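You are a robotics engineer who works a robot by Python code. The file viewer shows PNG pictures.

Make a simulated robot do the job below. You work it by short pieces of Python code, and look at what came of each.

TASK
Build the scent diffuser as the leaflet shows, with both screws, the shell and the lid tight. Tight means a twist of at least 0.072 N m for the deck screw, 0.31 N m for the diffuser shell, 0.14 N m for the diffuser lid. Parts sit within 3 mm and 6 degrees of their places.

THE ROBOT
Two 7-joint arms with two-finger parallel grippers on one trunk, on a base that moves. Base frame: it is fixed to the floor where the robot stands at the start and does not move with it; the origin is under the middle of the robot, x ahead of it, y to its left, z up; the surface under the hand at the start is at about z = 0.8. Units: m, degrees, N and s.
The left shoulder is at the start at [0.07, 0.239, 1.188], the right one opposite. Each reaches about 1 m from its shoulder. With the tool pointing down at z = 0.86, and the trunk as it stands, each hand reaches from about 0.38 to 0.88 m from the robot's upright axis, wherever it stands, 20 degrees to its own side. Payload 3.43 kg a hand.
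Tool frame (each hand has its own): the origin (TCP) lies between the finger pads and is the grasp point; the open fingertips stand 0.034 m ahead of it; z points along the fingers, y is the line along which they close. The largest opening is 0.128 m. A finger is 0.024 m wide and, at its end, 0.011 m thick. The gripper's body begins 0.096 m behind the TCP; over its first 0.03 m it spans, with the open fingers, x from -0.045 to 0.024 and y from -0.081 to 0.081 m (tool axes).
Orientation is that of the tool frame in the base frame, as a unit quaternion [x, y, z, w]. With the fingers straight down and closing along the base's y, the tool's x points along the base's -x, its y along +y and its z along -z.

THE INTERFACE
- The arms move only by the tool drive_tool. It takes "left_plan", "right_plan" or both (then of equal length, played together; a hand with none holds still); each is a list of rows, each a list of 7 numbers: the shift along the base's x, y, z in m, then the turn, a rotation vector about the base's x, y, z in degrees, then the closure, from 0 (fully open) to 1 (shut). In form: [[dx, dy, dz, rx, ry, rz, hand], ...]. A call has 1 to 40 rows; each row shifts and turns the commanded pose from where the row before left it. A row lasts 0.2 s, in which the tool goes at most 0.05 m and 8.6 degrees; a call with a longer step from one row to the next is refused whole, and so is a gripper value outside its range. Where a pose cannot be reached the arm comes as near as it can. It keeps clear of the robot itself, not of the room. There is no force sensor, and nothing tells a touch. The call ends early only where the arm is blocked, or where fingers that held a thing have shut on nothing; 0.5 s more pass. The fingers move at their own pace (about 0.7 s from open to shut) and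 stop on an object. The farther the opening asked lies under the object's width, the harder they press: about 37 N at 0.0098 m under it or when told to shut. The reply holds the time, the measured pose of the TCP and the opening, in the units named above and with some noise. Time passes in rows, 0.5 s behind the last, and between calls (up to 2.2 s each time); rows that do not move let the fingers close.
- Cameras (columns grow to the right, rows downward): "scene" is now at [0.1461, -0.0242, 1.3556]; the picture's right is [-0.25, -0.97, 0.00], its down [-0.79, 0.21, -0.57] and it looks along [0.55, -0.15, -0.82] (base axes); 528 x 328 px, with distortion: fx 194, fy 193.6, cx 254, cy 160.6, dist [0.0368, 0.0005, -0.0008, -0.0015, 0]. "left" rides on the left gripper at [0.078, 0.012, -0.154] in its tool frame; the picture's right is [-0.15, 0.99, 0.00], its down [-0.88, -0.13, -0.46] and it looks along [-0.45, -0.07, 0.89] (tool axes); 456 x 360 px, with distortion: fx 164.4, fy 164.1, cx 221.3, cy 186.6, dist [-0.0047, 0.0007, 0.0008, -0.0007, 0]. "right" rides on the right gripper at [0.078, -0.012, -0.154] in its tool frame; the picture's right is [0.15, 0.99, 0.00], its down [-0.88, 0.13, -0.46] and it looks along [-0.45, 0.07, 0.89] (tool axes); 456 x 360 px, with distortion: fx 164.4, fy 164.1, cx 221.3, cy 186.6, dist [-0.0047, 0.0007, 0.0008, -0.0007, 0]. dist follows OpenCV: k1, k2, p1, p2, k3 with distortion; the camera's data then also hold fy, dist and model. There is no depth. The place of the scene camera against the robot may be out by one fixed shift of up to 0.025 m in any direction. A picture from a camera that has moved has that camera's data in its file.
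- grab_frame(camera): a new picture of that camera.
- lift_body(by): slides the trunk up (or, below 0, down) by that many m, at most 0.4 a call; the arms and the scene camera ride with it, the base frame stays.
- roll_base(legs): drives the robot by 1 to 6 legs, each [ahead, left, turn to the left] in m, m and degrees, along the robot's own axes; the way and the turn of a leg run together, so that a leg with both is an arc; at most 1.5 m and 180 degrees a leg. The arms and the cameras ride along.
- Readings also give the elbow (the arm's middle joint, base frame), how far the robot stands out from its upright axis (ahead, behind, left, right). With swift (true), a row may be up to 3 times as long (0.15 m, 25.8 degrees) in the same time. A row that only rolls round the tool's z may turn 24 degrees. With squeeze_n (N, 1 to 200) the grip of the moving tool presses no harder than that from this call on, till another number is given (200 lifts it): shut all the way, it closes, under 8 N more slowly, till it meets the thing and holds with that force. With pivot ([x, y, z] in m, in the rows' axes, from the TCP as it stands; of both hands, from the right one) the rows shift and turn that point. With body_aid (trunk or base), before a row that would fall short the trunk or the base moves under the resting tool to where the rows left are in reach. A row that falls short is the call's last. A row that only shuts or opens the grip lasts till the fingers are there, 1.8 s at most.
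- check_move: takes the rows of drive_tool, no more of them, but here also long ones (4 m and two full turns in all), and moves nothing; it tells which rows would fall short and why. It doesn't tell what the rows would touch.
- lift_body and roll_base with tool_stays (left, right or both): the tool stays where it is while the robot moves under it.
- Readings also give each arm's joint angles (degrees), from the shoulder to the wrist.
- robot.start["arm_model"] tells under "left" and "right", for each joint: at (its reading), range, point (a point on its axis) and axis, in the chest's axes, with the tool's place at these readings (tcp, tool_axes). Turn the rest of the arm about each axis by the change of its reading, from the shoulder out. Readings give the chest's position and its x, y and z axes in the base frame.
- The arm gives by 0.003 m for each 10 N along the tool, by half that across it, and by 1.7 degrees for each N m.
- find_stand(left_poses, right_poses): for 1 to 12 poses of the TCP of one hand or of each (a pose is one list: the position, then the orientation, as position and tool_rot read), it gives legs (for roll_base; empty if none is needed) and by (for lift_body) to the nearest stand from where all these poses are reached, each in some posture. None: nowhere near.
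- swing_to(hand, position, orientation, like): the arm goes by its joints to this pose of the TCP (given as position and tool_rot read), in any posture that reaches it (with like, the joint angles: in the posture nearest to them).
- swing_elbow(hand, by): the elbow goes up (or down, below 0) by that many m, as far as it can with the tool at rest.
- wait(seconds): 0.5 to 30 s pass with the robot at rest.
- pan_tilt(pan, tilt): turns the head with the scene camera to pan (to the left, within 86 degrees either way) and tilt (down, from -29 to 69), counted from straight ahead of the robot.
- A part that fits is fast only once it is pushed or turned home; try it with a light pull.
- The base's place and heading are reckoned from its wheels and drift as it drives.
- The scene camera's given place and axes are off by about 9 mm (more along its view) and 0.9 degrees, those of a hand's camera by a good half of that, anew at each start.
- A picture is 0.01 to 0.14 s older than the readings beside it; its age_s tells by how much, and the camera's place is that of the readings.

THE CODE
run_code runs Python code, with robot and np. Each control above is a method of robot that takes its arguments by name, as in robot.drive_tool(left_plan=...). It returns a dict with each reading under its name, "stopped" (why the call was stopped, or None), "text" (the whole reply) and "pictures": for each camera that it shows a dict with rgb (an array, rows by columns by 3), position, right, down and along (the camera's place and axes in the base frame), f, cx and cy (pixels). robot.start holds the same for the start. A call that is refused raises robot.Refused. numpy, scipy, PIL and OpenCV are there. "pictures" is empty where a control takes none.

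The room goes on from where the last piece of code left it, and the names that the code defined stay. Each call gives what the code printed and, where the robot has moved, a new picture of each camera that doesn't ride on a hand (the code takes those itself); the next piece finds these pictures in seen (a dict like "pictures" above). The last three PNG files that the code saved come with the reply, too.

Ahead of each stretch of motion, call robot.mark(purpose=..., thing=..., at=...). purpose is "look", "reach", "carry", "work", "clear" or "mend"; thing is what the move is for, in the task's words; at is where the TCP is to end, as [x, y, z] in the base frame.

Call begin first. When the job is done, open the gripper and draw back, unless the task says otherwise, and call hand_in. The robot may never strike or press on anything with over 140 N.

Request:
begin()

```text
The code runs in /workdir/runs/start0.
t: 0.0
left_position: [0.4823, 0.2012, 1.0962]
left_tool_rot: [-0.001, 1.0, 0.0, 0.0]
left_width: 0.1282
left_joint angles: [87.2, 40.8, -60.1, 122.2, -76.3, 114.6, -96.2]
left_elbow: [0.4156, 0.4969, 1.187]
right_position: [0.5373, -0.2707, 1.0725]
right_tool_rot: [0.0, 1.0, 0.0, -0.001]
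right_width: 0.1281
right_joint angles: [82.8, 47.2, -59.2, 113.5, -84.3, 115.2, -113.9]
right_elbow: [0.3833, -0.533, 1.1647]
trunk travel left (down, up): [-0.668, 0.272]
robot x, y, heading: [0.0011, 0.0046, -0.2]
stands out: [0.591, 0.299, 0.58, 0.618]
chest position: [0.0061, -0.0005, 1.187]
chest axes: [[1.0, 0.0, -0.004], [0.0, 1.0, 0.0002], [0.004, -0.0002, 1.0]]
head pan, tilt: [-14.8, 55.0]
at 0 s; pictures: scene
```

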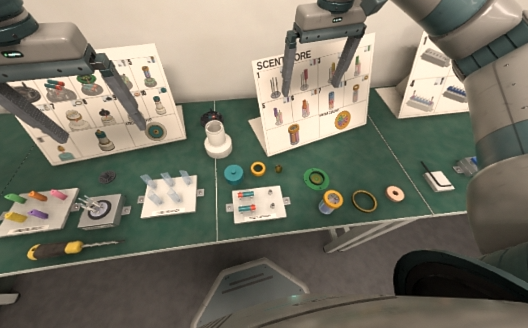

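```python
from PIL import Image
import cv2, json
def save(p,name,s=3,box=None):
    im=Image.fromarray(p['rgb'])
    if box: im=im.crop(box)
    im=im.resize((int(im.width*s),int(im.height*s)),Image.LANCZOS); im.save(name)
print({k:v for k,v in robot.start.items() if k not in('pictures','text')})
P={}
for c in ['scene','left','right']:
    r=robot.grab_frame(camera=c); p=r['pictures'][c]; P[c]=p
    print({k:v for k,v in p.items() if k!='rgb'})
    save(p,c+'.png')
```

```text
{'stopped': None, 't': 0.0, 'left_position': [0.4823, 0.2012, 1.0962], 'left_tool_rot': [-0.001, 1.0, 0.0, 0.0], 'left_width': 0.1282, 'left_joint angles': [87.2, 40.8, -60.1, 122.2, -76.3, 114.6, -96.2], 'left_elbow': [0.4156, 0.4969, 1.187], 'right_position': [0.5373, -0.2707, 1.0725], 'right_tool_rot': [0.0, 1.0, 0.0, -0.001], 'right_width': 0.1281, 'right_joint angles': [82.8, 47.2, -59.2, 113.5, -84.3, 115.2, -113.9], 'right_elbow': [0.3833, -0.533, 1.1647], 'trunk travel left (down, up)': [-0.668, 0.272], 'robot x, y, heading': [0.0011, 0.0046, -0.2], 'stands out': [0.591, 0.299, 0.58, 0.618], 'chest position': [0.0061, -0.0005, 1.187], 'chest axes': [[1.0, 0.0, -0.004], [0.0, 1.0, 0.0002], [0.004, -0.0002, 1.0]], 'head pan, tilt': [-14.8, 55.0], 'arm_model': {'left': {'at': [87.15, 40.85, -60.14, 122.25, -76.34, 114.6, -96.23], 'range': [[-66.0, 170.0], [-23.0, 147.0], [-147.0, 147.0], [2.0, 144.0], [-164.0, 164.0], [-115.0, 115.0], [-172.0, 172.0]], 'point': [[0.0652, 0.1636, 0.0006], [0.0652, 0.2397, 0.0006], [0.1623, 0.3238, -0.0039], [0.4082, 0.4985, 0.0011], [0.4495, 0.4078, 0.0533], [0.4713, 0.2009, 0.1489], [0.4718, 0.2009, 0.0939]], 'axis': [[0.0, -1.0, 0.0002], [0.0456, 0.0002, 0.999], [-0.7557, -0.6541, 0.0347], [0.2857, -0.3768, -0.8811], [-0.0952, 0.9037, -0.4174], [0.9941, 0.1084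, 0.0079], [-0.008, 0.0004, 1.0]], 'slides': [False, False, False, False, False, False, False], 'tcp': [0.4732, 0.2008, -0.0871], 'tool_axes': [[-1.0, 0.0001, -0.008], [0.0001, 1.0, -0.0004], [0.008, -0.0004, -1.0]]}, 'right': {'at': [82.83, 47.24, -59.25, 113.47, -84.28, 115.2, -113.86], 'range': [[-66.0, 170.0], [-23.0, 147.0], [-147.0, 147.0], [2.0, 144.0], [-164.0, 164.0], [-115.0, 115.0], [-172.0, 172.0]], 'point': [[0.0652, -0.163, 0.0007], [0.0652, -0.2392, 0.0007], [0.1518, -0.3335, -0.0098], [0.3764, -0.5347, -0.0203], [0.4446, -0.4599, 0.029], [0.5276, -0.2705, 0.127], [0.528, -0.2705, 0.072]], 'axis': [[0.0, -1.0, 0.0002], [-0.1208, -0.0002, -0.9927], [0.6739, -0.7343, -0.0818], [-0.2689, -0.3469, 0.8985], [0.3628, 0.8277, 0.4281], [-0.9146, 0.4044, -0.0066], [0.0071, -0.0003, -1.0]], 'slides': [False, False, False, False, False, False, False], 'tcp': [0.5293, -0.2705, -0.109], 'tool_axes': [[-1.0, -0.0001, -0.0071], [-0.0001, 1.0, -0.0003], [0.0071, -0.0003, -1.0]]}}}
{'position': array([ 0.1461, -0.0242,  1.3556]), 'right': array([-2.547e-01, -9.670e-01,  8.000e-04]), 'down': array([-0.7943,  0.2088, -0.5706]), 'along': array([ 0.5516, -0.146 , -0.8213]), 'f': 194.0, 'cx': 254.0, 'cy': 160.6, 'fy': 193.6, 'dist': array([ 0.0368,  0.0005, -0.0008, -0.0015,  0.    ]), 'model': 'radial', 'age_s': 0.032}
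{'position': array([0.4049, 0.212 , 1.2507]), 'right': array([ 1.468e-01,  9.892e-01, -8.000e-04]), 'down': array([ 0.8811, -0.1303,  0.4545]), 'along': array([ 0.4495, -0.0674, -0.8907]), 'f': 164.4, 'cx': 221.3, 'cy': 186.6, 'fy': 164.1, 'dist': array([-0.0047,  0.0007,  0.0008, -0.0007,  0.    ]), 'model': 'radial', 'age_s': 0.032}
{'position': array([ 0.4604, -0.2825,  1.2269]), 'right': array([-1.454e-01,  9.894e-01, -5.000e-04]), 'down': array([0.8803, 0.1295, 0.4564]), 'along': array([ 0.4516,  0.0659, -0.8897]), 'f': 164.4, 'cx': 221.3, 'cy': 186.6, 'fy': 164.1, 'dist': array([-0.0047,  0.0007,  0.0008, -0.0007,  0.    ]), 'model': 'radial', 'age_s': 0.026}
at 0 s; pictures: scene.png, left.png, right.png
```

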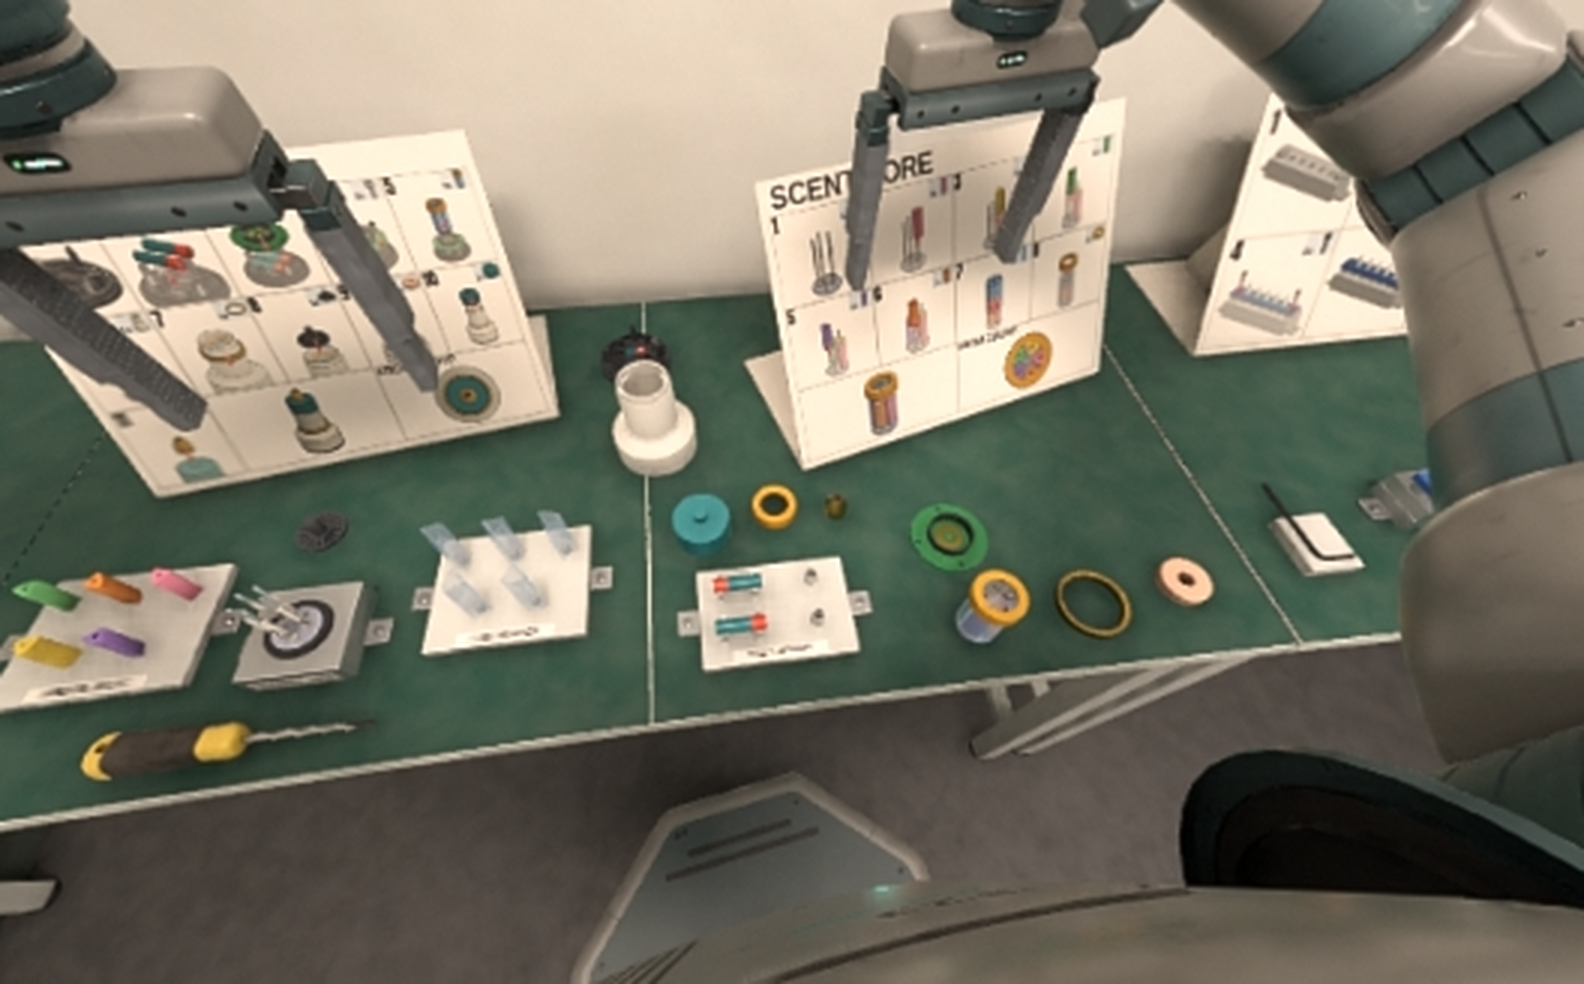

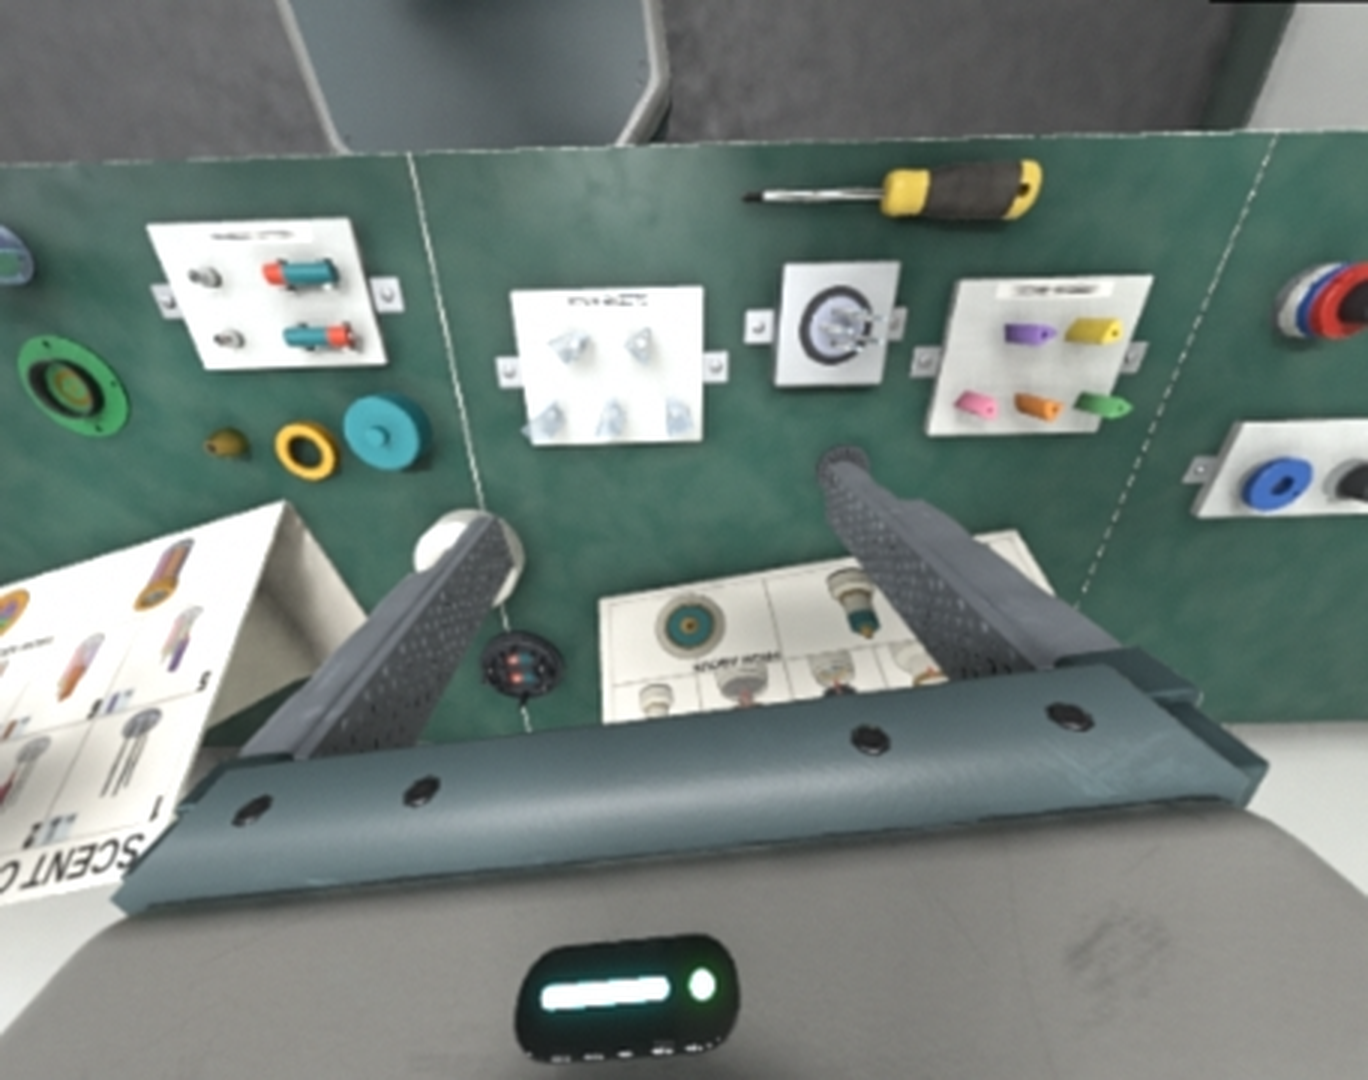

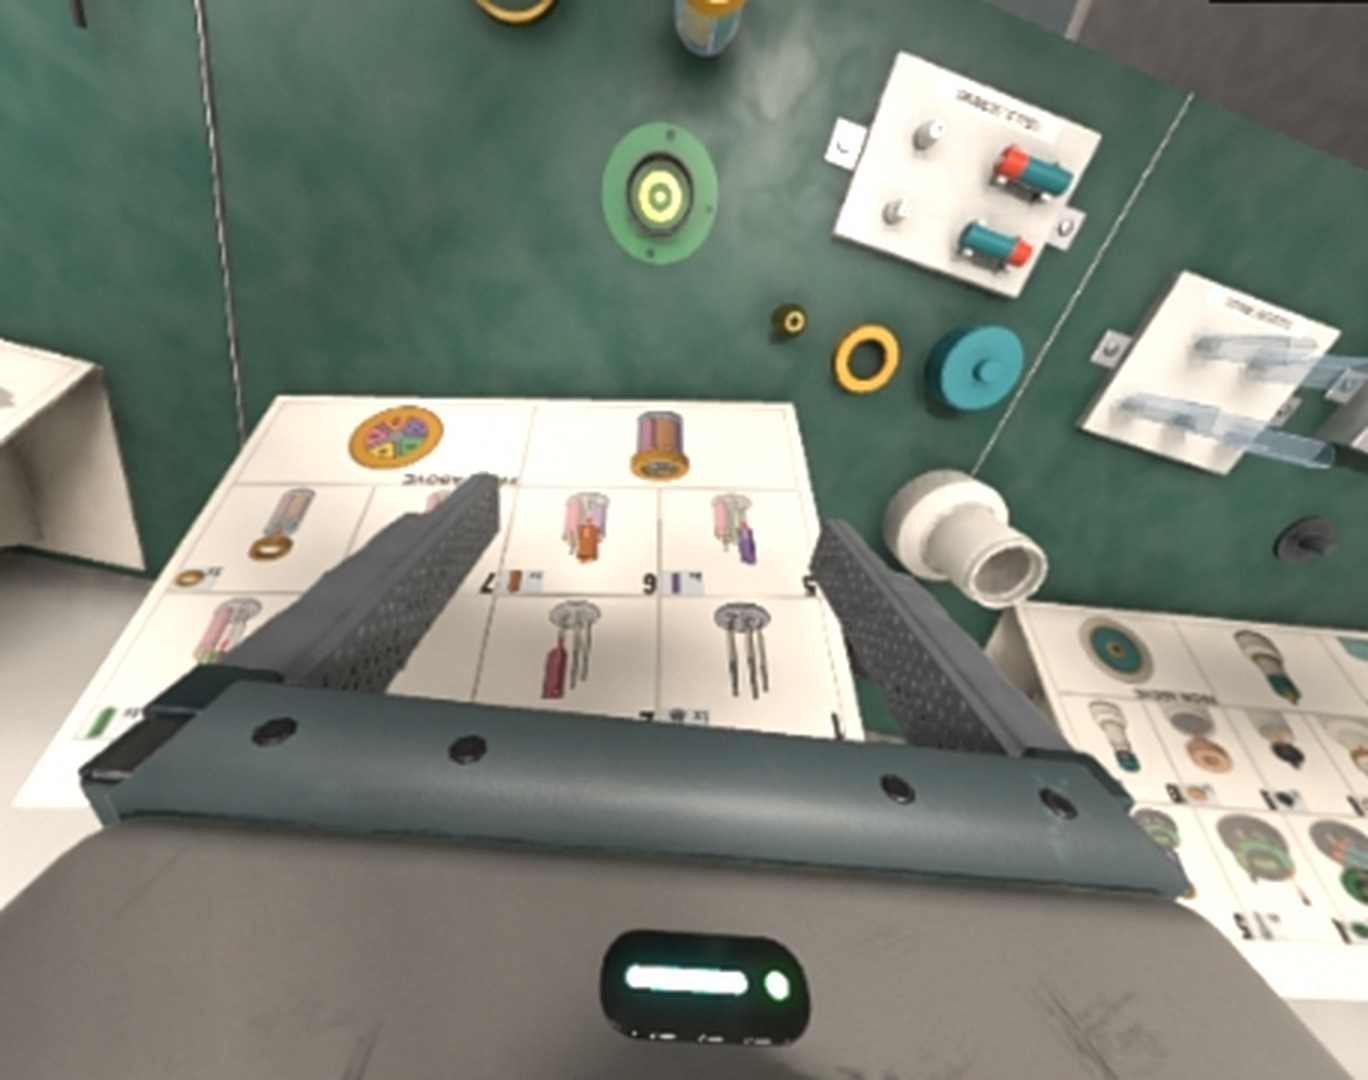

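```python
from scipy.spatial.transform import Rotation as Rot
def Kof(p): return np.array([[p['f'],0,p['cx']],[0,p.get('fy',p['f']),p['cy']],[0,0,1.]])
def Rof(p): return np.array([p['right'],p['down'],p['along']]).T
def ray(p,u,v):
    n=cv2.undistortPoints(np.array([[[u,v]]],float),Kof(p),np.array(p['dist'],float))[0,0]
    d=Rof(p)@np.array([n[0],n[1],1.]); return np.array(p['position'],float),d/np.linalg.norm(d)
def onz(p,u,v,z):
    o,d=ray(p,u,v); return o+d*(z-o[2])/d[2]
def proj(p,X):
    X=np.atleast_2d(X); c=(X-p['position'])@Rof(p)
    return cv2.projectPoints(c.reshape(-1,1,3),np.zeros(3),np.zeros(3),Kof(p),np.array(p['dist'],float))[0].reshape(-1,2)
def tri(obs):
    A=np.zeros((3,3));b=np.zeros(3);rs=[ray(*o) for o in obs]
    for o,d in rs:
        M=np.eye(3)-np.outer(d,d);A+=M;b+=M@o
    X=np.linalg.solve(A,b); return X,[np.linalg.norm(np.cross(X-o,d)) for o,d in rs]
def grab(c,n=8):
    ps=[robot.grab_frame(camera=c)['pictures'][c] for i in range(n)]
    p=dict(ps[-1]); f=np.mean([q['rgb'].astype(np.float32) for q in ps],0)
    p['flt']=f; p['rgb']=np.clip(f+.5,0,255).astype(np.uint8)
    for k in ['position','right','down','along']: p[k]=np.mean([q[k] for q in ps],0)
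    return p
np.set_printoptions(precision=4,suppress=True)
def s3(u,v): return ((u+.5)/3-.5,(v+.5)/3-.5)
S,L,R=P['scene'],P['left'],P['right']
pts={'trayc1':[(S,697,572),(L,386,363),(R,1018,295)],'trayc2':[(S,839,557),(L,207,368),(R,835,234)],'trayc3':[(S,859,650),(L,148,225),(R,900,52)],'trayc4':[(S,703,669),(L,349,218),(R,1101,134)],
'lidtop':[(S,701,514),(L,376,437),(R,989,370)],'yring':[(S,774,505),(L,305,451),(R,867,358)],'nozzle':[(S,837,501),(L,213,445),(R,794,321)],'deck':[(S,950,536),(L,70,385),(R,660,196)],
'shelltop':[(S,644,380),(R,1005,570)],'base':[(S,634,352),(L,522,664)],'fan':[(S,322,531),(L,843,468),(R,1305,540)],'leafBR':[(S,558,415),(L,600,599),(R,1020,603)],'leafBL':[(S,160,496),(L,1017,531)],'leaf2BL':[(S,806,467),(L,287,502),(R,793,404)],
'sdtip':[(S,373,722),(L,743,198)],'sdend':[(S,82,760),(L,1042,188)]}
for k,o in pts.items():
    X,e=tri([(p,*s3(u,v)) for p,u,v in o]); print(k,X,np.array(e))
import time
t=time.time(); S0=grab('scene',12); print(time.time()-t)
r=robot.grab_frame(camera='scene'); print(r['text'])
save(S0,'a.png',7,(0,30,200,180)); save(S0,'b.png',6,(190,90,430,240))
```

```text
trayc1 [ 0.4133 -0.025   0.8153] [0.0052 0.005  0.0013]
trayc2 [ 0.3948 -0.1711  0.816 ] [0.0028 0.0042 0.0016]
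trayc3 [ 0.2971 -0.1583  0.8154] [0.0033 0.0048 0.0021]
trayc4 [ 0.3157 -0.0123  0.8137] [0.0053 0.0061 0.0021]
lidtop [ 0.4652 -0.0413  0.842 ] [0.004  0.0039 0.0003]
yring [ 0.4712 -0.1227  0.8182] [0.0036 0.0036 0.0009]
nozzle [ 0.4531 -0.1882  0.8299] [0.0023 0.0035 0.0015]
deck [ 0.3903 -0.2951  0.8133] [0.0024 0.0044 0.0023]
shelltop [ 0.5911 -0.0172  0.9201] [0.0033 0.0033]
base [ 0.738  -0.0035  0.8196] [0.0114 0.0114]
fan [0.5647 0.35   0.8054] [0.0088 0.0086 0.0028]
leafBR [0.6652 0.1008 0.8138] [0.0069 0.0066 0.0009]
leafBL [0.6362 0.4988 0.8329] [0.0087 0.0087]
leaf2BL [ 0.5148 -0.1701  0.8122] [0.0058 0.0048 0.0013]
sdtip [0.3458 0.2724 0.8195] [0.0064 0.0064]
sdend [0.3712 0.4696 0.8392] [0.006 0.006]
3.8600516319274902
taken
at 0 s; pictures: a.png, b.png
```

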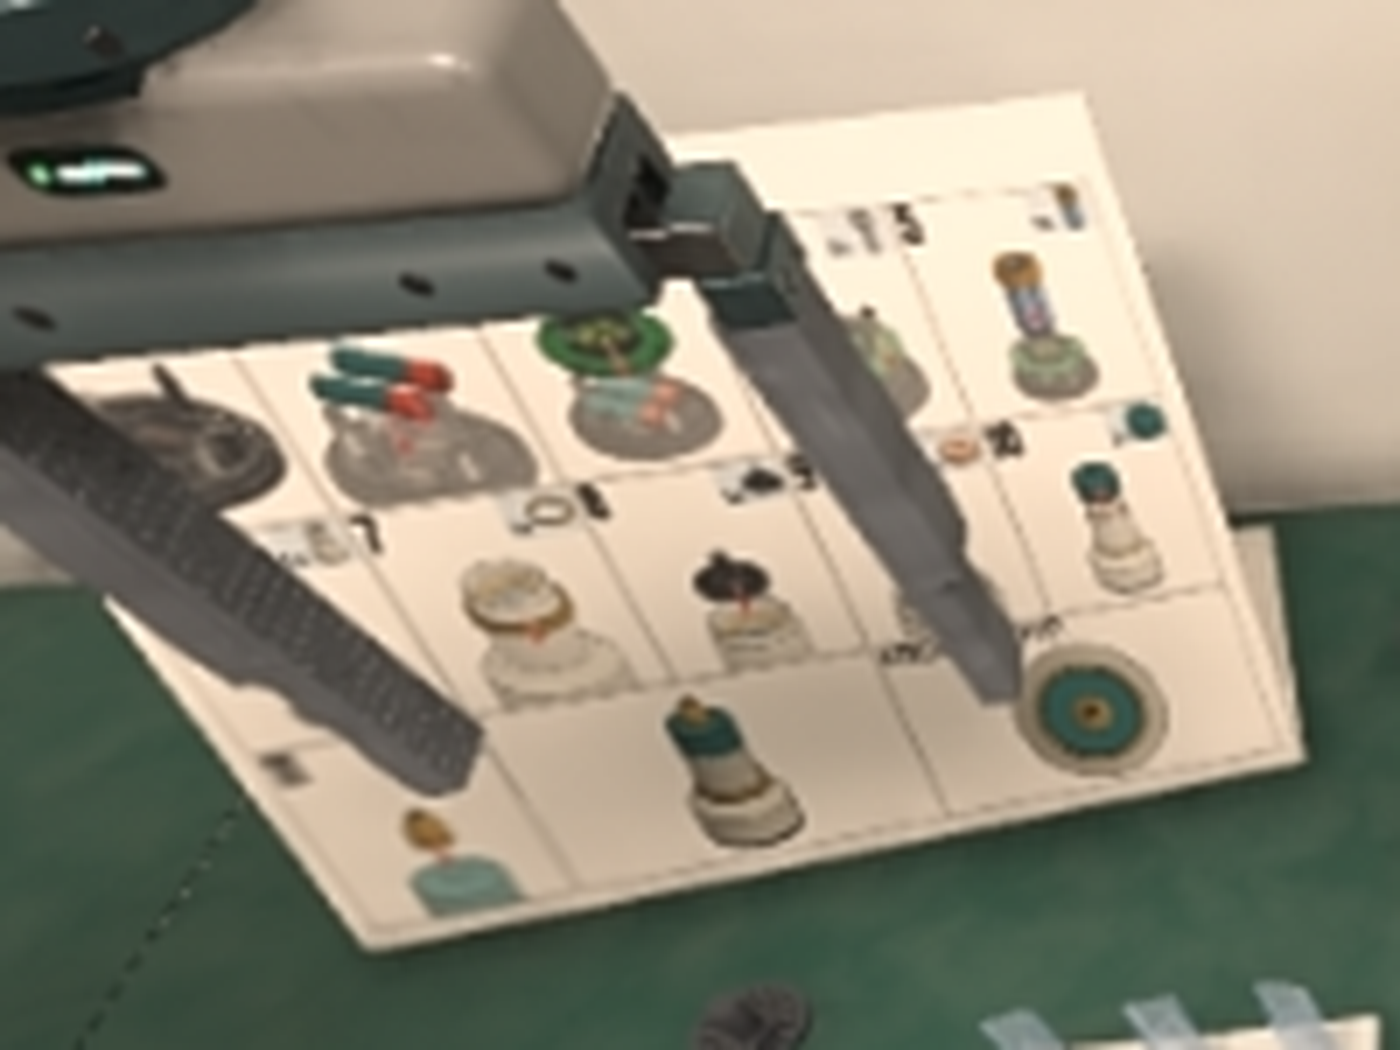

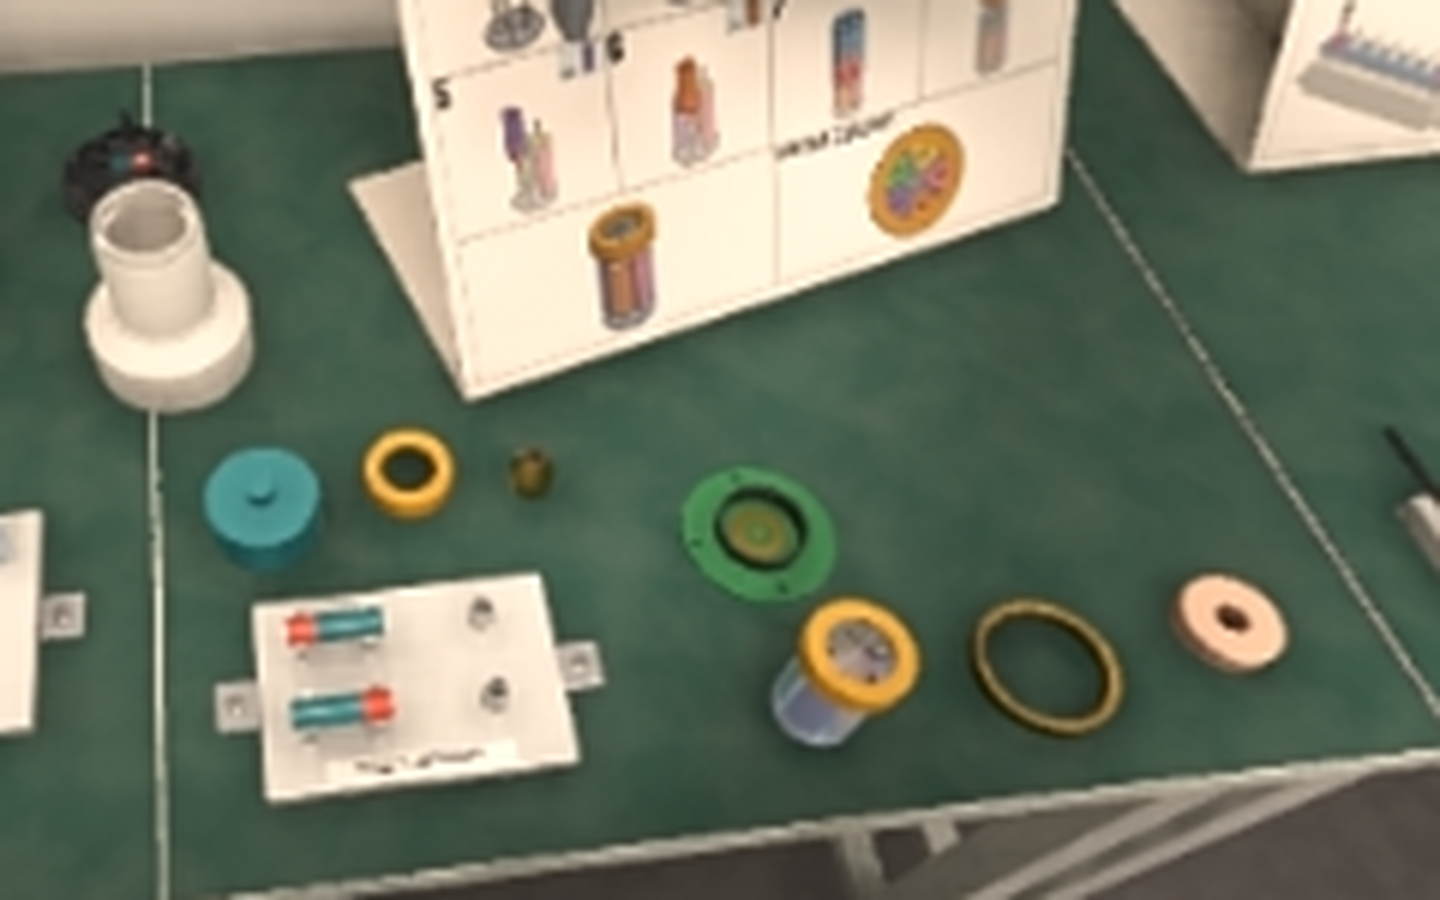

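```python
L0=grab('left',10); R0=grab('right',10)
for k,o in pts.items():
    print(k,[onz(p,*s3(u,v),0.8)[:2] for p,u,v in o])
AM=robot.start['arm_model']
ST=dict(robot.start)
def fk(h,q,st=None,allp=False):
    st=st or ST; m=AM[h]
    Rm=np.eye(3);t=np.zeros(3);ptsj=[]
    for i in range(7):
        a=np.array(m['axis'][i]);p=np.array(m['point'][i])
        ptsj.append(Rm@p+t)
        Ri=Rot.from_rotvec(a/np.linalg.norm(a)*np.radians(q[i]-m['at'][i])).as_matrix()
        t=t+Rm@(p-Ri@p);Rm=Rm@Ri
    C=np.array(st['chest axes']).T;c=np.array(st['chest position'])
    pos=C@(Rm@np.array(m['tcp'])+t)+c; Rt=C@Rm@np.array(m['tool_axes']).T
    if allp: return pos,Rt,[C@p+c for p in ptsj]
    return pos,Rt
print(fk('left',ST['left_joint angles'],allp=True))
BR=onz(L,*s3(600,599),0.8);BL=onz(L,*s3(1017,531),0.8)
e=(BR-BL)/np.linalg.norm(BR-BL)
o,d=ray(S,*s3(465,131)); TR=o+d*((BR-o)@e)/(d@e); print(BR,BL,TR)
save(R0,'a.png',6,(180,0,400,150)); save(L0,'b.png',6,(0,60,220,250)); save(R0,'c.png',10,(330,190,456,320))
```

```text
trayc1 [array([ 0.4264, -0.027 ]), array([ 0.4097, -0.0294]), array([ 0.4111, -0.0169])]
trayc2 [array([ 0.4052, -0.1768]), array([ 0.3905, -0.183 ]), array([ 0.3939, -0.1672])]
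trayc3 [array([ 0.305 , -0.1625]), array([ 0.2885, -0.1701]), array([ 0.2929, -0.1553])]
trayc4 [array([ 0.3255, -0.0132]), array([ 0.3074, -0.0162]), array([ 0.3118, -0.0059])]
lidtop [array([ 0.4957, -0.045 ]), array([ 0.4683, -0.0636]), array([ 0.4654, -0.0152])]
yring [array([ 0.4864, -0.1272]), array([ 0.4708, -0.1338]), array([ 0.4715, -0.1166])]
nozzle [array([ 0.4734, -0.198 ]), array([ 0.4529, -0.2149]), array([ 0.454 , -0.1818])]
deck [array([ 0.3989, -0.3022]), array([ 0.3855, -0.3092]), array([ 0.3902, -0.2964])]
shelltop [array([ 0.7192, -0.0133]), array([0.6382, 0.0821])]
base [array([ 0.7755, -0.0079]), array([ 0.7402, -0.004 ])]
fan [array([0.5781, 0.3512]), array([0.56  , 0.3574]), array([0.5647, 0.3532])]
leafBR [array([0.685 , 0.0994]), array([0.6676, 0.1026]), array([0.672 , 0.1148])]
leafBL [array([0.6698, 0.522 ]), array([0.6505, 0.5305])]
leaf2BL [array([ 0.5284, -0.1781]), array([ 0.5151, -0.1747]), array([ 0.5151, -0.1662])]
sdtip [array([0.3564, 0.2772]), array([0.339 , 0.2806])]
sdend [array([0.3895, 0.4992]), array([0.3649, 0.5012])]
(array([0.4791, 0.1999, 1.0987]), array([[-1.    , -0.0001,  0.0044],
       [-0.0001,  1.    , -0.0011],
       [-0.0044, -0.0011, -1.    ]]), [array([0.0713, 0.1631, 1.1874]), array([0.0713, 0.2392, 1.1874]), array([0.1685, 0.3232, 1.1826]), array([0.4145, 0.4977, 1.1869]), array([0.456, 0.407, 1.239]), array([0.478 , 0.2002, 1.3347]), array([0.4783, 0.2002, 1.2797])])
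[0.6676 0.1026 0.8   ] [0.6505 0.5305 0.8   ] [0.8735 0.1108 1.0485]
at 0 s; pictures: a.png, b.png, c.png
```

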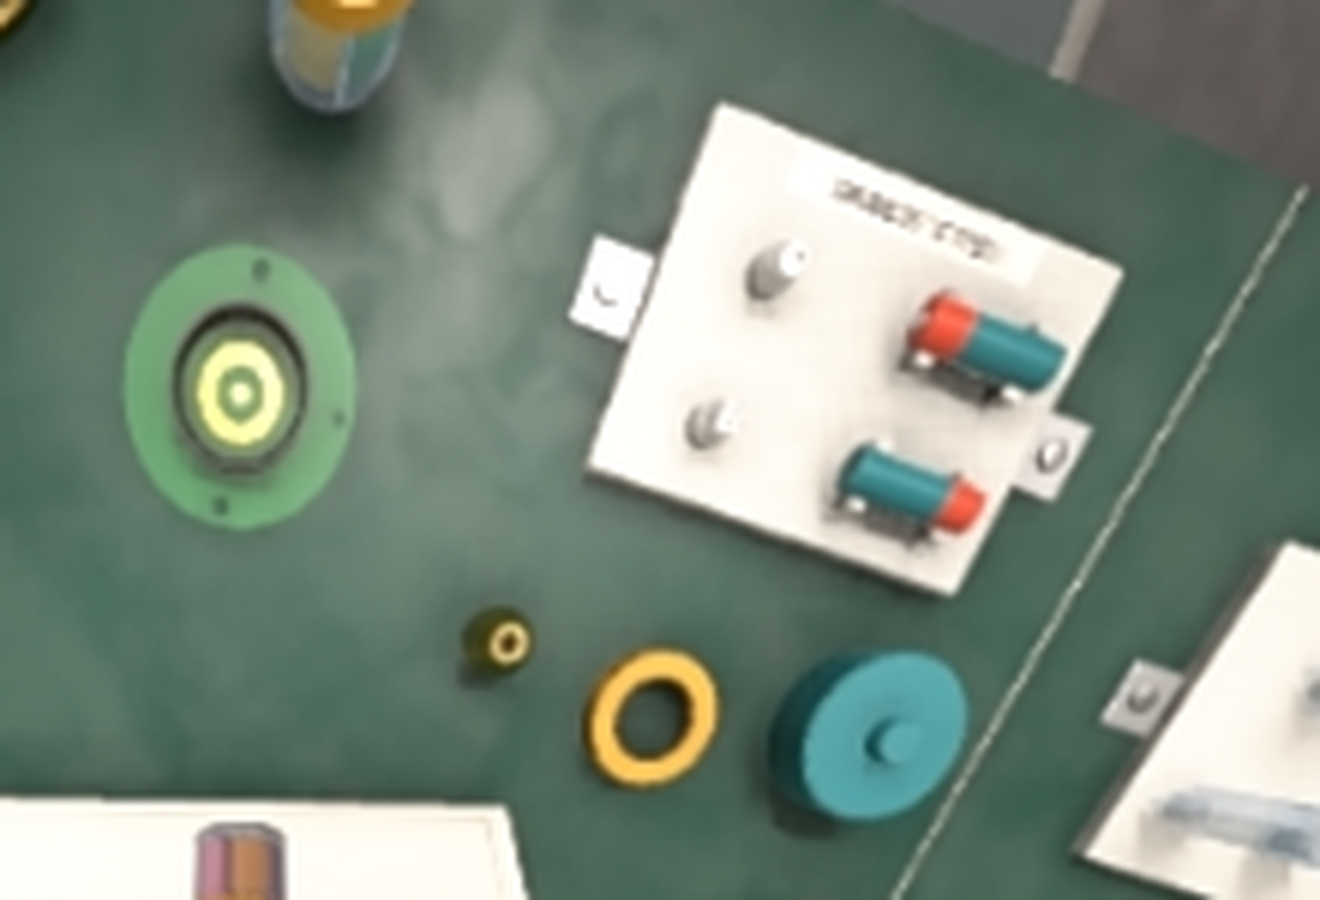

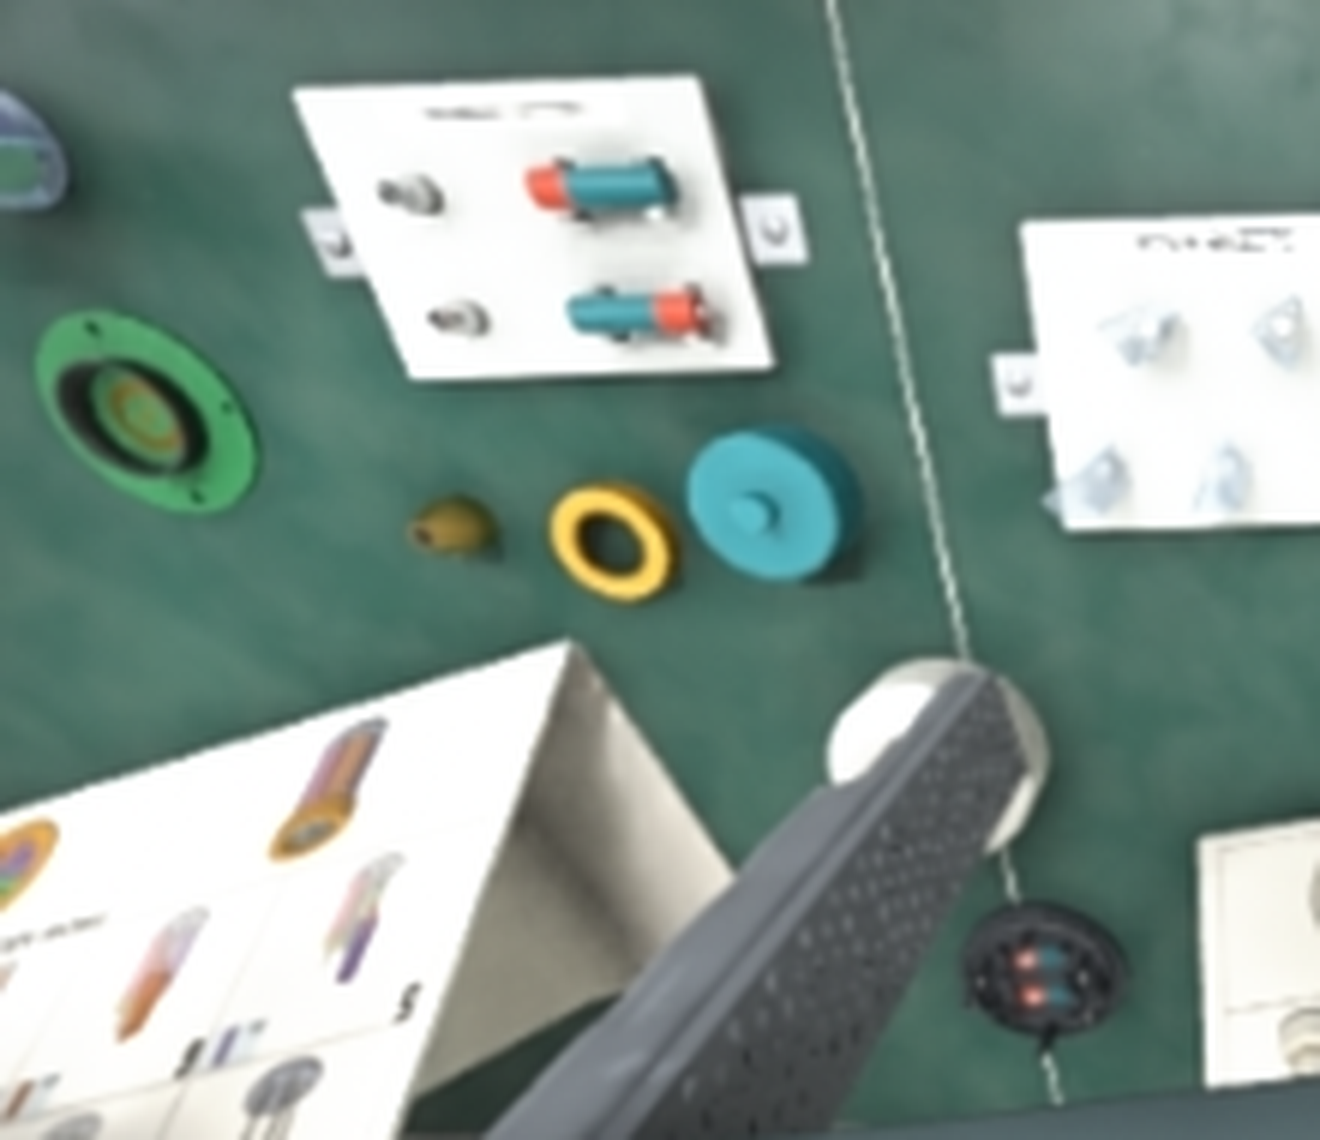

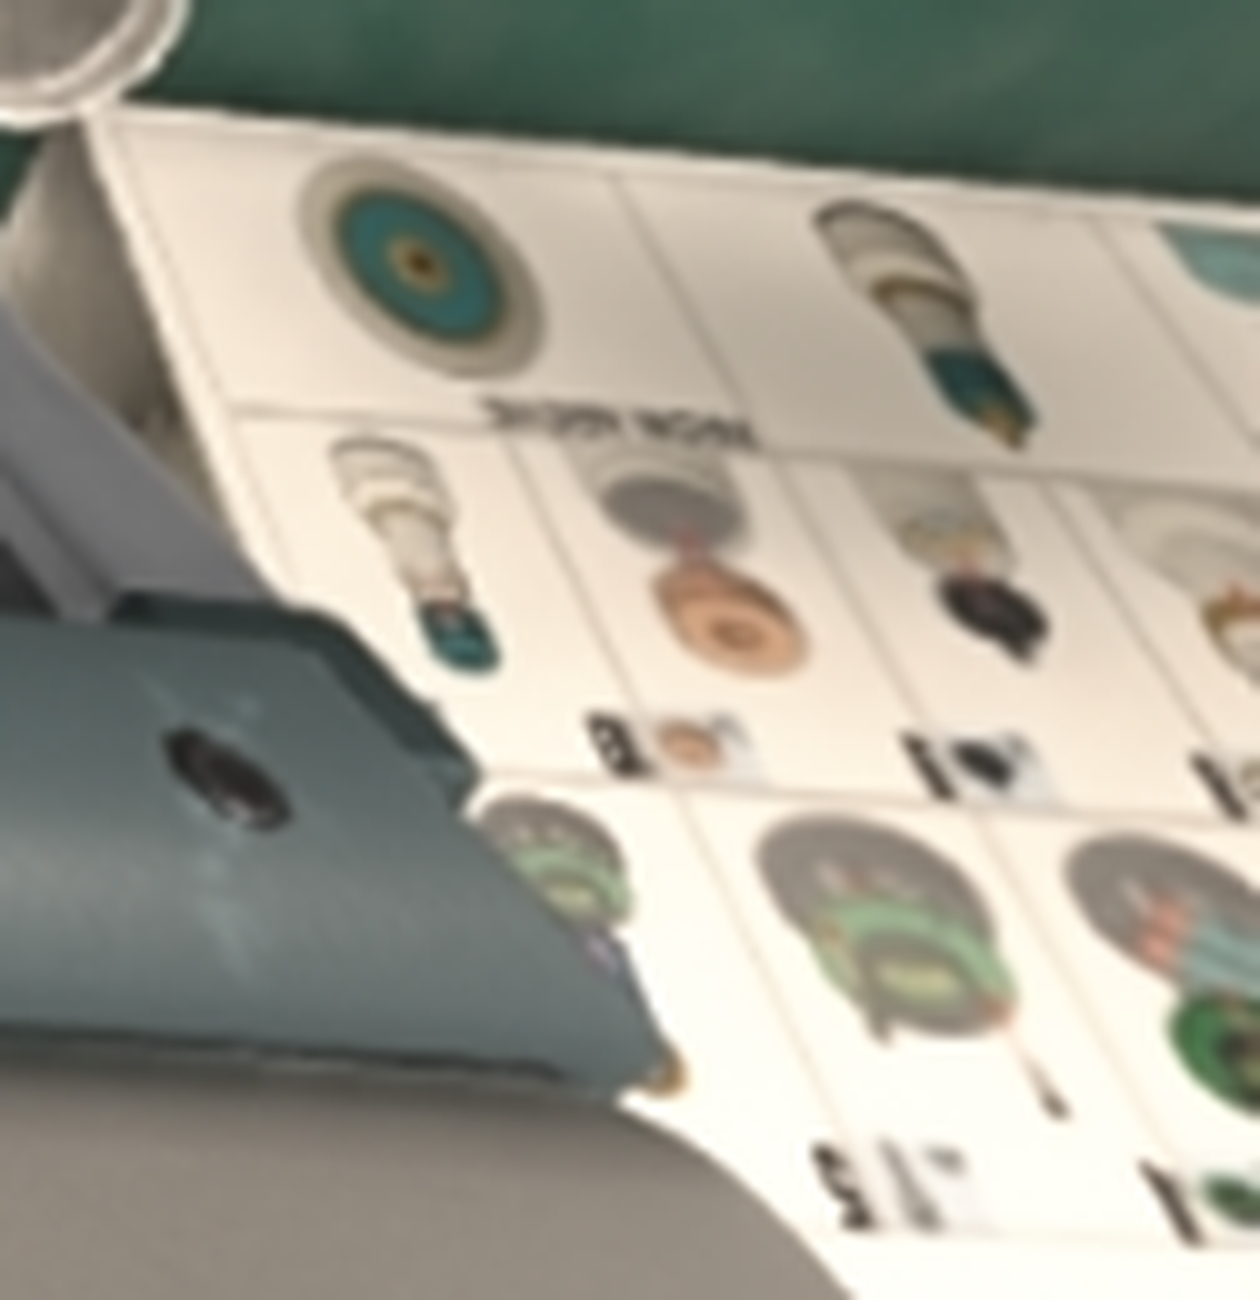

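```python
print(tri([(R,330+84.5,190+119),(S,908/7,30+222/7)]), tri([(R,330+61.8,190+74.5),(S,1003/7,30+440/7)]),tri([(R,330+42,190+26.3),(L,*s3(689,625))]))
for i in range(4):
    r=robot.grab_frame(camera='left');p=r['pictures']['left'];print(r.keys(),p['position'],p['along'],p['right'],p['rgb'][100,100])
def cam_nom(h):
    s=1 if h=='left' else -1
    t=np.array([0.078,0.012*s,-0.154]); al=-t/np.linalg.norm(t)
    rt=np.array([-0.012*s,0.078,0]);rt/=np.linalg.norm(rt); dn=np.cross(al,rt)
    return t,np.array([rt,dn,al]).T
for h,p in (('left',L0),('right',R0)):
    Rt=Rot.from_quat(ST[h+'_tool_rot']).as_matrix()
    print(cam_nom(h)); print(Rt.T@(p['position']-ST[h+'_position']),Rt.T@Rof(p))
DOWN=Rot.from_quat([0,1,0,0])
def ori(yaw=0,pitch=0,roll=0):
    # pitch>0: fingers lean forward (+x before yaw)
    return Rot.from_euler('z',yaw,degrees=True)*Rot.from_euler('y',-pitch,degrees=True)*Rot.from_euler('x',roll,degrees=True)*DOWN
CMD={h:[np.array(ST[h+'_position']),Rot.from_quat(ST[h+'_tool_rot']),0.0] for h in('left','right')}
def w2c(w): return float(np.clip(1-w/0.128,0,1))
def mkrows(h,wps,start=None):
    # wps: list of dict(p,R,c,n or v,w)
    p,Rc,c=start or CMD[h]; rows=[]
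    for w in wps:
        p2=np.array(w.get('p',p),float);R2=w.get('R',Rc);c2=w.get('c',c)
        rv=np.degrees((R2*Rc.inv()).as_rotvec())
        n=w.get('n') or max(1,int(np.ceil(np.linalg.norm(p2-p)/w.get('v',0.04)-1e-9)),int(np.ceil(np.linalg.norm(rv)/w.get('w',8.0)-1e-9)))
        for i in range(n): rows.append([float(x) for x in [*((p2-p)/n),*(rv/n),c+(c2-c)*(i+1)/n]])
        p,Rc,c=p2,R2,c2
    return rows,[p,Rc,c]
rows,e=mkrows('left',[dict(p=[0.645,0.33,1.02],R=ori(0,48))])
print(robot.check_move(left_plan=rows)['text'])
```

```text
(array([0.7874, 0.1808, 1.0398]), [np.float64(0.003264165184973892), np.float64(0.0032641651849736834)]) (array([0.746 , 0.1765, 0.9637]), [np.float64(0.0030693920519037203), np.float64(0.0030693920519038395)]) (array([0.687 , 0.1943, 0.8418]), [np.float64(0.0008141880422086539), np.float64(0.0008141880422086517)])
dict_keys(['stopped', 'text', 'taken', 'pictures']) [0.4049 0.212  1.2507] [ 0.4495 -0.0674 -0.8907] [ 0.1468  0.9892 -0.0008] [234 238 233]
dict_keys(['stopped', 'text', 'taken', 'pictures']) [0.4049 0.212  1.2507] [ 0.4495 -0.0674 -0.8907] [ 0.1468  0.9892 -0.0008] [234 238 232]
dict_keys(['stopped', 'text', 'taken', 'pictures']) [0.4049 0.212  1.2507] [ 0.4495 -0.0674 -0.8907] [ 0.1468  0.9892 -0.0008] [232 235 230]
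dict_keys(['stopped', 'text', 'taken', 'pictures']) [0.4049 0.212  1.2507] [ 0.4495 -0.0674 -0.8907] [ 0.1468  0.9892 -0.0008] [224 227 223]
(array([ 0.078,  0.012, -0.154]), array([[-0.1521, -0.8796, -0.4508],
       [ 0.9884, -0.1353, -0.0693],
       [ 0.    , -0.4561,  0.89  ]]))
[ 0.0774  0.011  -0.1545] [[-0.1488 -0.8808 -0.4494]
 [ 0.9889 -0.1321 -0.0683]
 [ 0.0008 -0.4545  0.8907]]
(array([ 0.078, -0.012, -0.154]), array([[ 0.1521, -0.8796, -0.4508],
       [ 0.9884,  0.1353,  0.0693],
       [ 0.    , -0.4561,  0.89  ]]))
[ 0.0772 -0.0118 -0.1542] [[ 0.1454 -0.8794 -0.4534]
 [ 0.9894  0.1295  0.0659]
 [ 0.0008 -0.4582  0.8888]]
every row is in reach
at 0 s; pictures: scene
```

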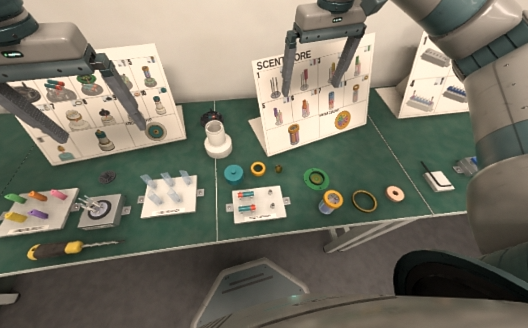

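```python
LOG=[]
def upd(r):
    for k,v in r.items():
        if k not in('pictures',): ST[k]=v
def meas(h): return np.array(ST[h+'_position']),Rot.from_quat(ST[h+'_tool_rot'])
def rep(h):
    p,Rm=meas(h)
    print(h,'t',ST['t'],'pos',p,'err mm',np.round((p-CMD[h][0])*1000,1),'rot err',np.round(np.degrees((Rm*CMD[h][1].inv()).as_rotvec()),2),'w',ST[h+'_width'],'q',ST[h+'_joint angles'],'stopped',ST['stopped'])
def go(h,wps,quiet=False,**kw):
    rows,e=mkrows(h,wps)
    for i in range(0,len(rows),40):
        r=robot.drive_tool(**{h+'_plan':rows[i:i+40]},**kw); upd(r)
        if r['stopped']: print('STOP',r['text']); break
    CMD[h]=e; LOG.append((h,e,{k:v for k,v in r.items() if k!='pictures'}))
    if not quiet: rep(h)
    return r
def chk(h,wps):
    rows,e=mkrows(h,wps); print(len(rows),robot.check_move(**{h+'_plan':rows[:40]})['text'])
V={}
def look(h,name,n=8):
    p=grab(h,n); p['hand']=h; p['st']={k:v for k,v in ST.items() if k not in('pictures','arm_model')}; V[name]=p; return p
for nm,p,h in(('L0',L0,'left'),('R0',R0,'right'),('S0',S0,'scene')):
    p['hand']=h;p['st']={k:v for k,v in ST.items() if k not in('pictures','arm_model')};V[nm]=p
robot.mark(purpose='look',thing='leaflet',at=[0.645,0.32,1.03])
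r=go('left',[dict(p=[0.645,0.32,1.03],R=ori(0,57))])
print(r['text'],r['pictures'].keys())
p=look('left','L1',12); print(p['position'],p['along'],p['right'])
Image.fromarray(p['rgb'][:270][::-1,::-1]).resize((456*4,270*4),Image.LANCZOS).save('a.png')
```

```text
left t 2.2 pos [0.646  0.3194 1.0311] err mm [ 1.  -0.6  1.1] rot err [0.26 0.03 0.01] w 0.1282 q [74.2, 64.5, -75.4, 131.6, -148.4, 73.0, -107.8] stopped None
t: 2.2
left_position: [0.646, 0.3194, 1.0311]
left_tool_rot: [0.001, 0.879, 0.002, 0.477]
left_width: 0.1282
left_joint angles: [74.2, 64.5, -75.4, 131.6, -148.4, 73.0, -107.8]
left_elbow: [0.2778, 0.6119, 1.1357]
right_position: [0.5384, -0.2708, 1.0733]
right_tool_rot: [0.0, 1.0, 0.0, -0.001]
right_width: 0.1281
right_joint angles: [82.9, 47.2, -59.2, 113.3, -84.2, 115.3, -114.0]
right_elbow: [0.3833, -0.533, 1.1647]
left joints allow a turn about the tool's z of: [70.0, -340.0]
trunk travel left (down, up): [-0.668, 0.272]
robot x, y, heading: [0.0011, 0.0046, -0.2]
stands out: [0.68, 0.299, 0.687, 0.618]
chest position: [0.004, 0.0002, 1.1859]
chest axes: [[1.0, 0.0, -0.0037], [0.0, 1.0, -0.0003], [0.0037, 0.0003, 1.0]]
head pan, tilt: [-14.8, 55.0] dict_keys([])
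[0.4752 0.332  1.0492] [ 0.9917 -0.0661 -0.1106] [0.08   0.9887 0.1266]
at 2 s; pictures: scene, a.png
```

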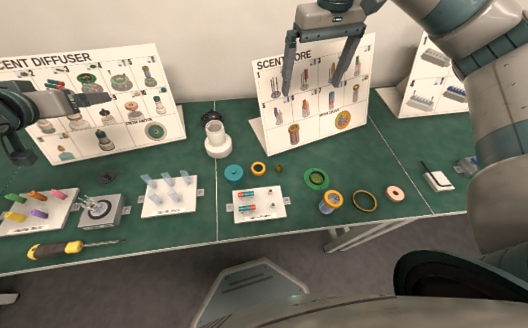

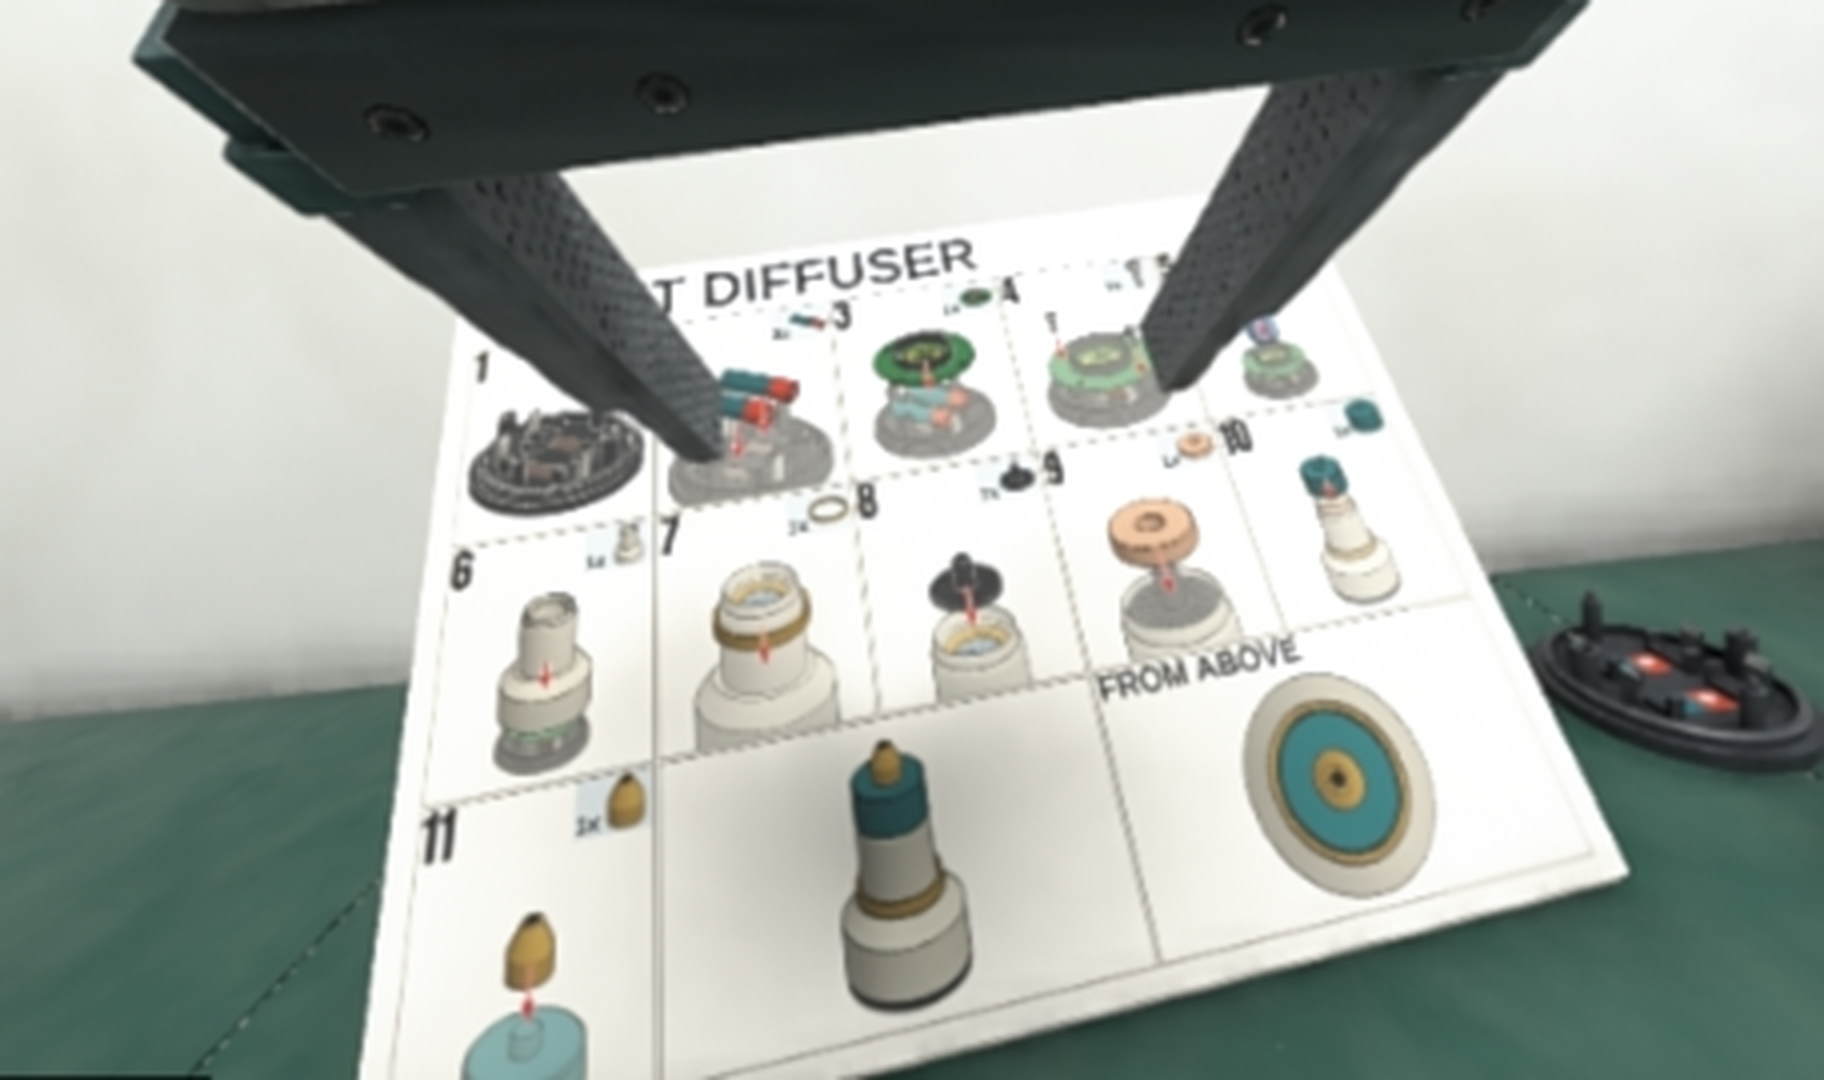

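```python
def crop(p,name,box,s=8,flip=True,gamma=1.0,sharp=0.0):
    f=p.get('flt',p['rgb'].astype(np.float32))
    if sharp: f=f+sharp*(f-cv2.GaussianBlur(f,(0,0),1.0))
    f=f[box[1]:box[3],box[0]:box[2]]
    f=cv2.resize(f,None,fx=s,fy=s,interpolation=cv2.INTER_CUBIC)
    f=255*(np.clip(f,0,255)/255)**gamma
    if flip:f=f[::-1,::-1]
    Image.fromarray(f.astype(np.uint8)).save(name)
p=V['L1']
crop(p,'a.png',(115,125,345,215),8,sharp=1.5,gamma=1.3)
crop(p,'b.png',(0,65,90,135),14,gamma=0.55,sharp=1)
S1=look('scene','S1',10); crop(S1,'c.png',(20,45,180,130),10,flip=False,sharp=1)
```

```text
at 2 s; pictures: a.png, b.png, c.png
```

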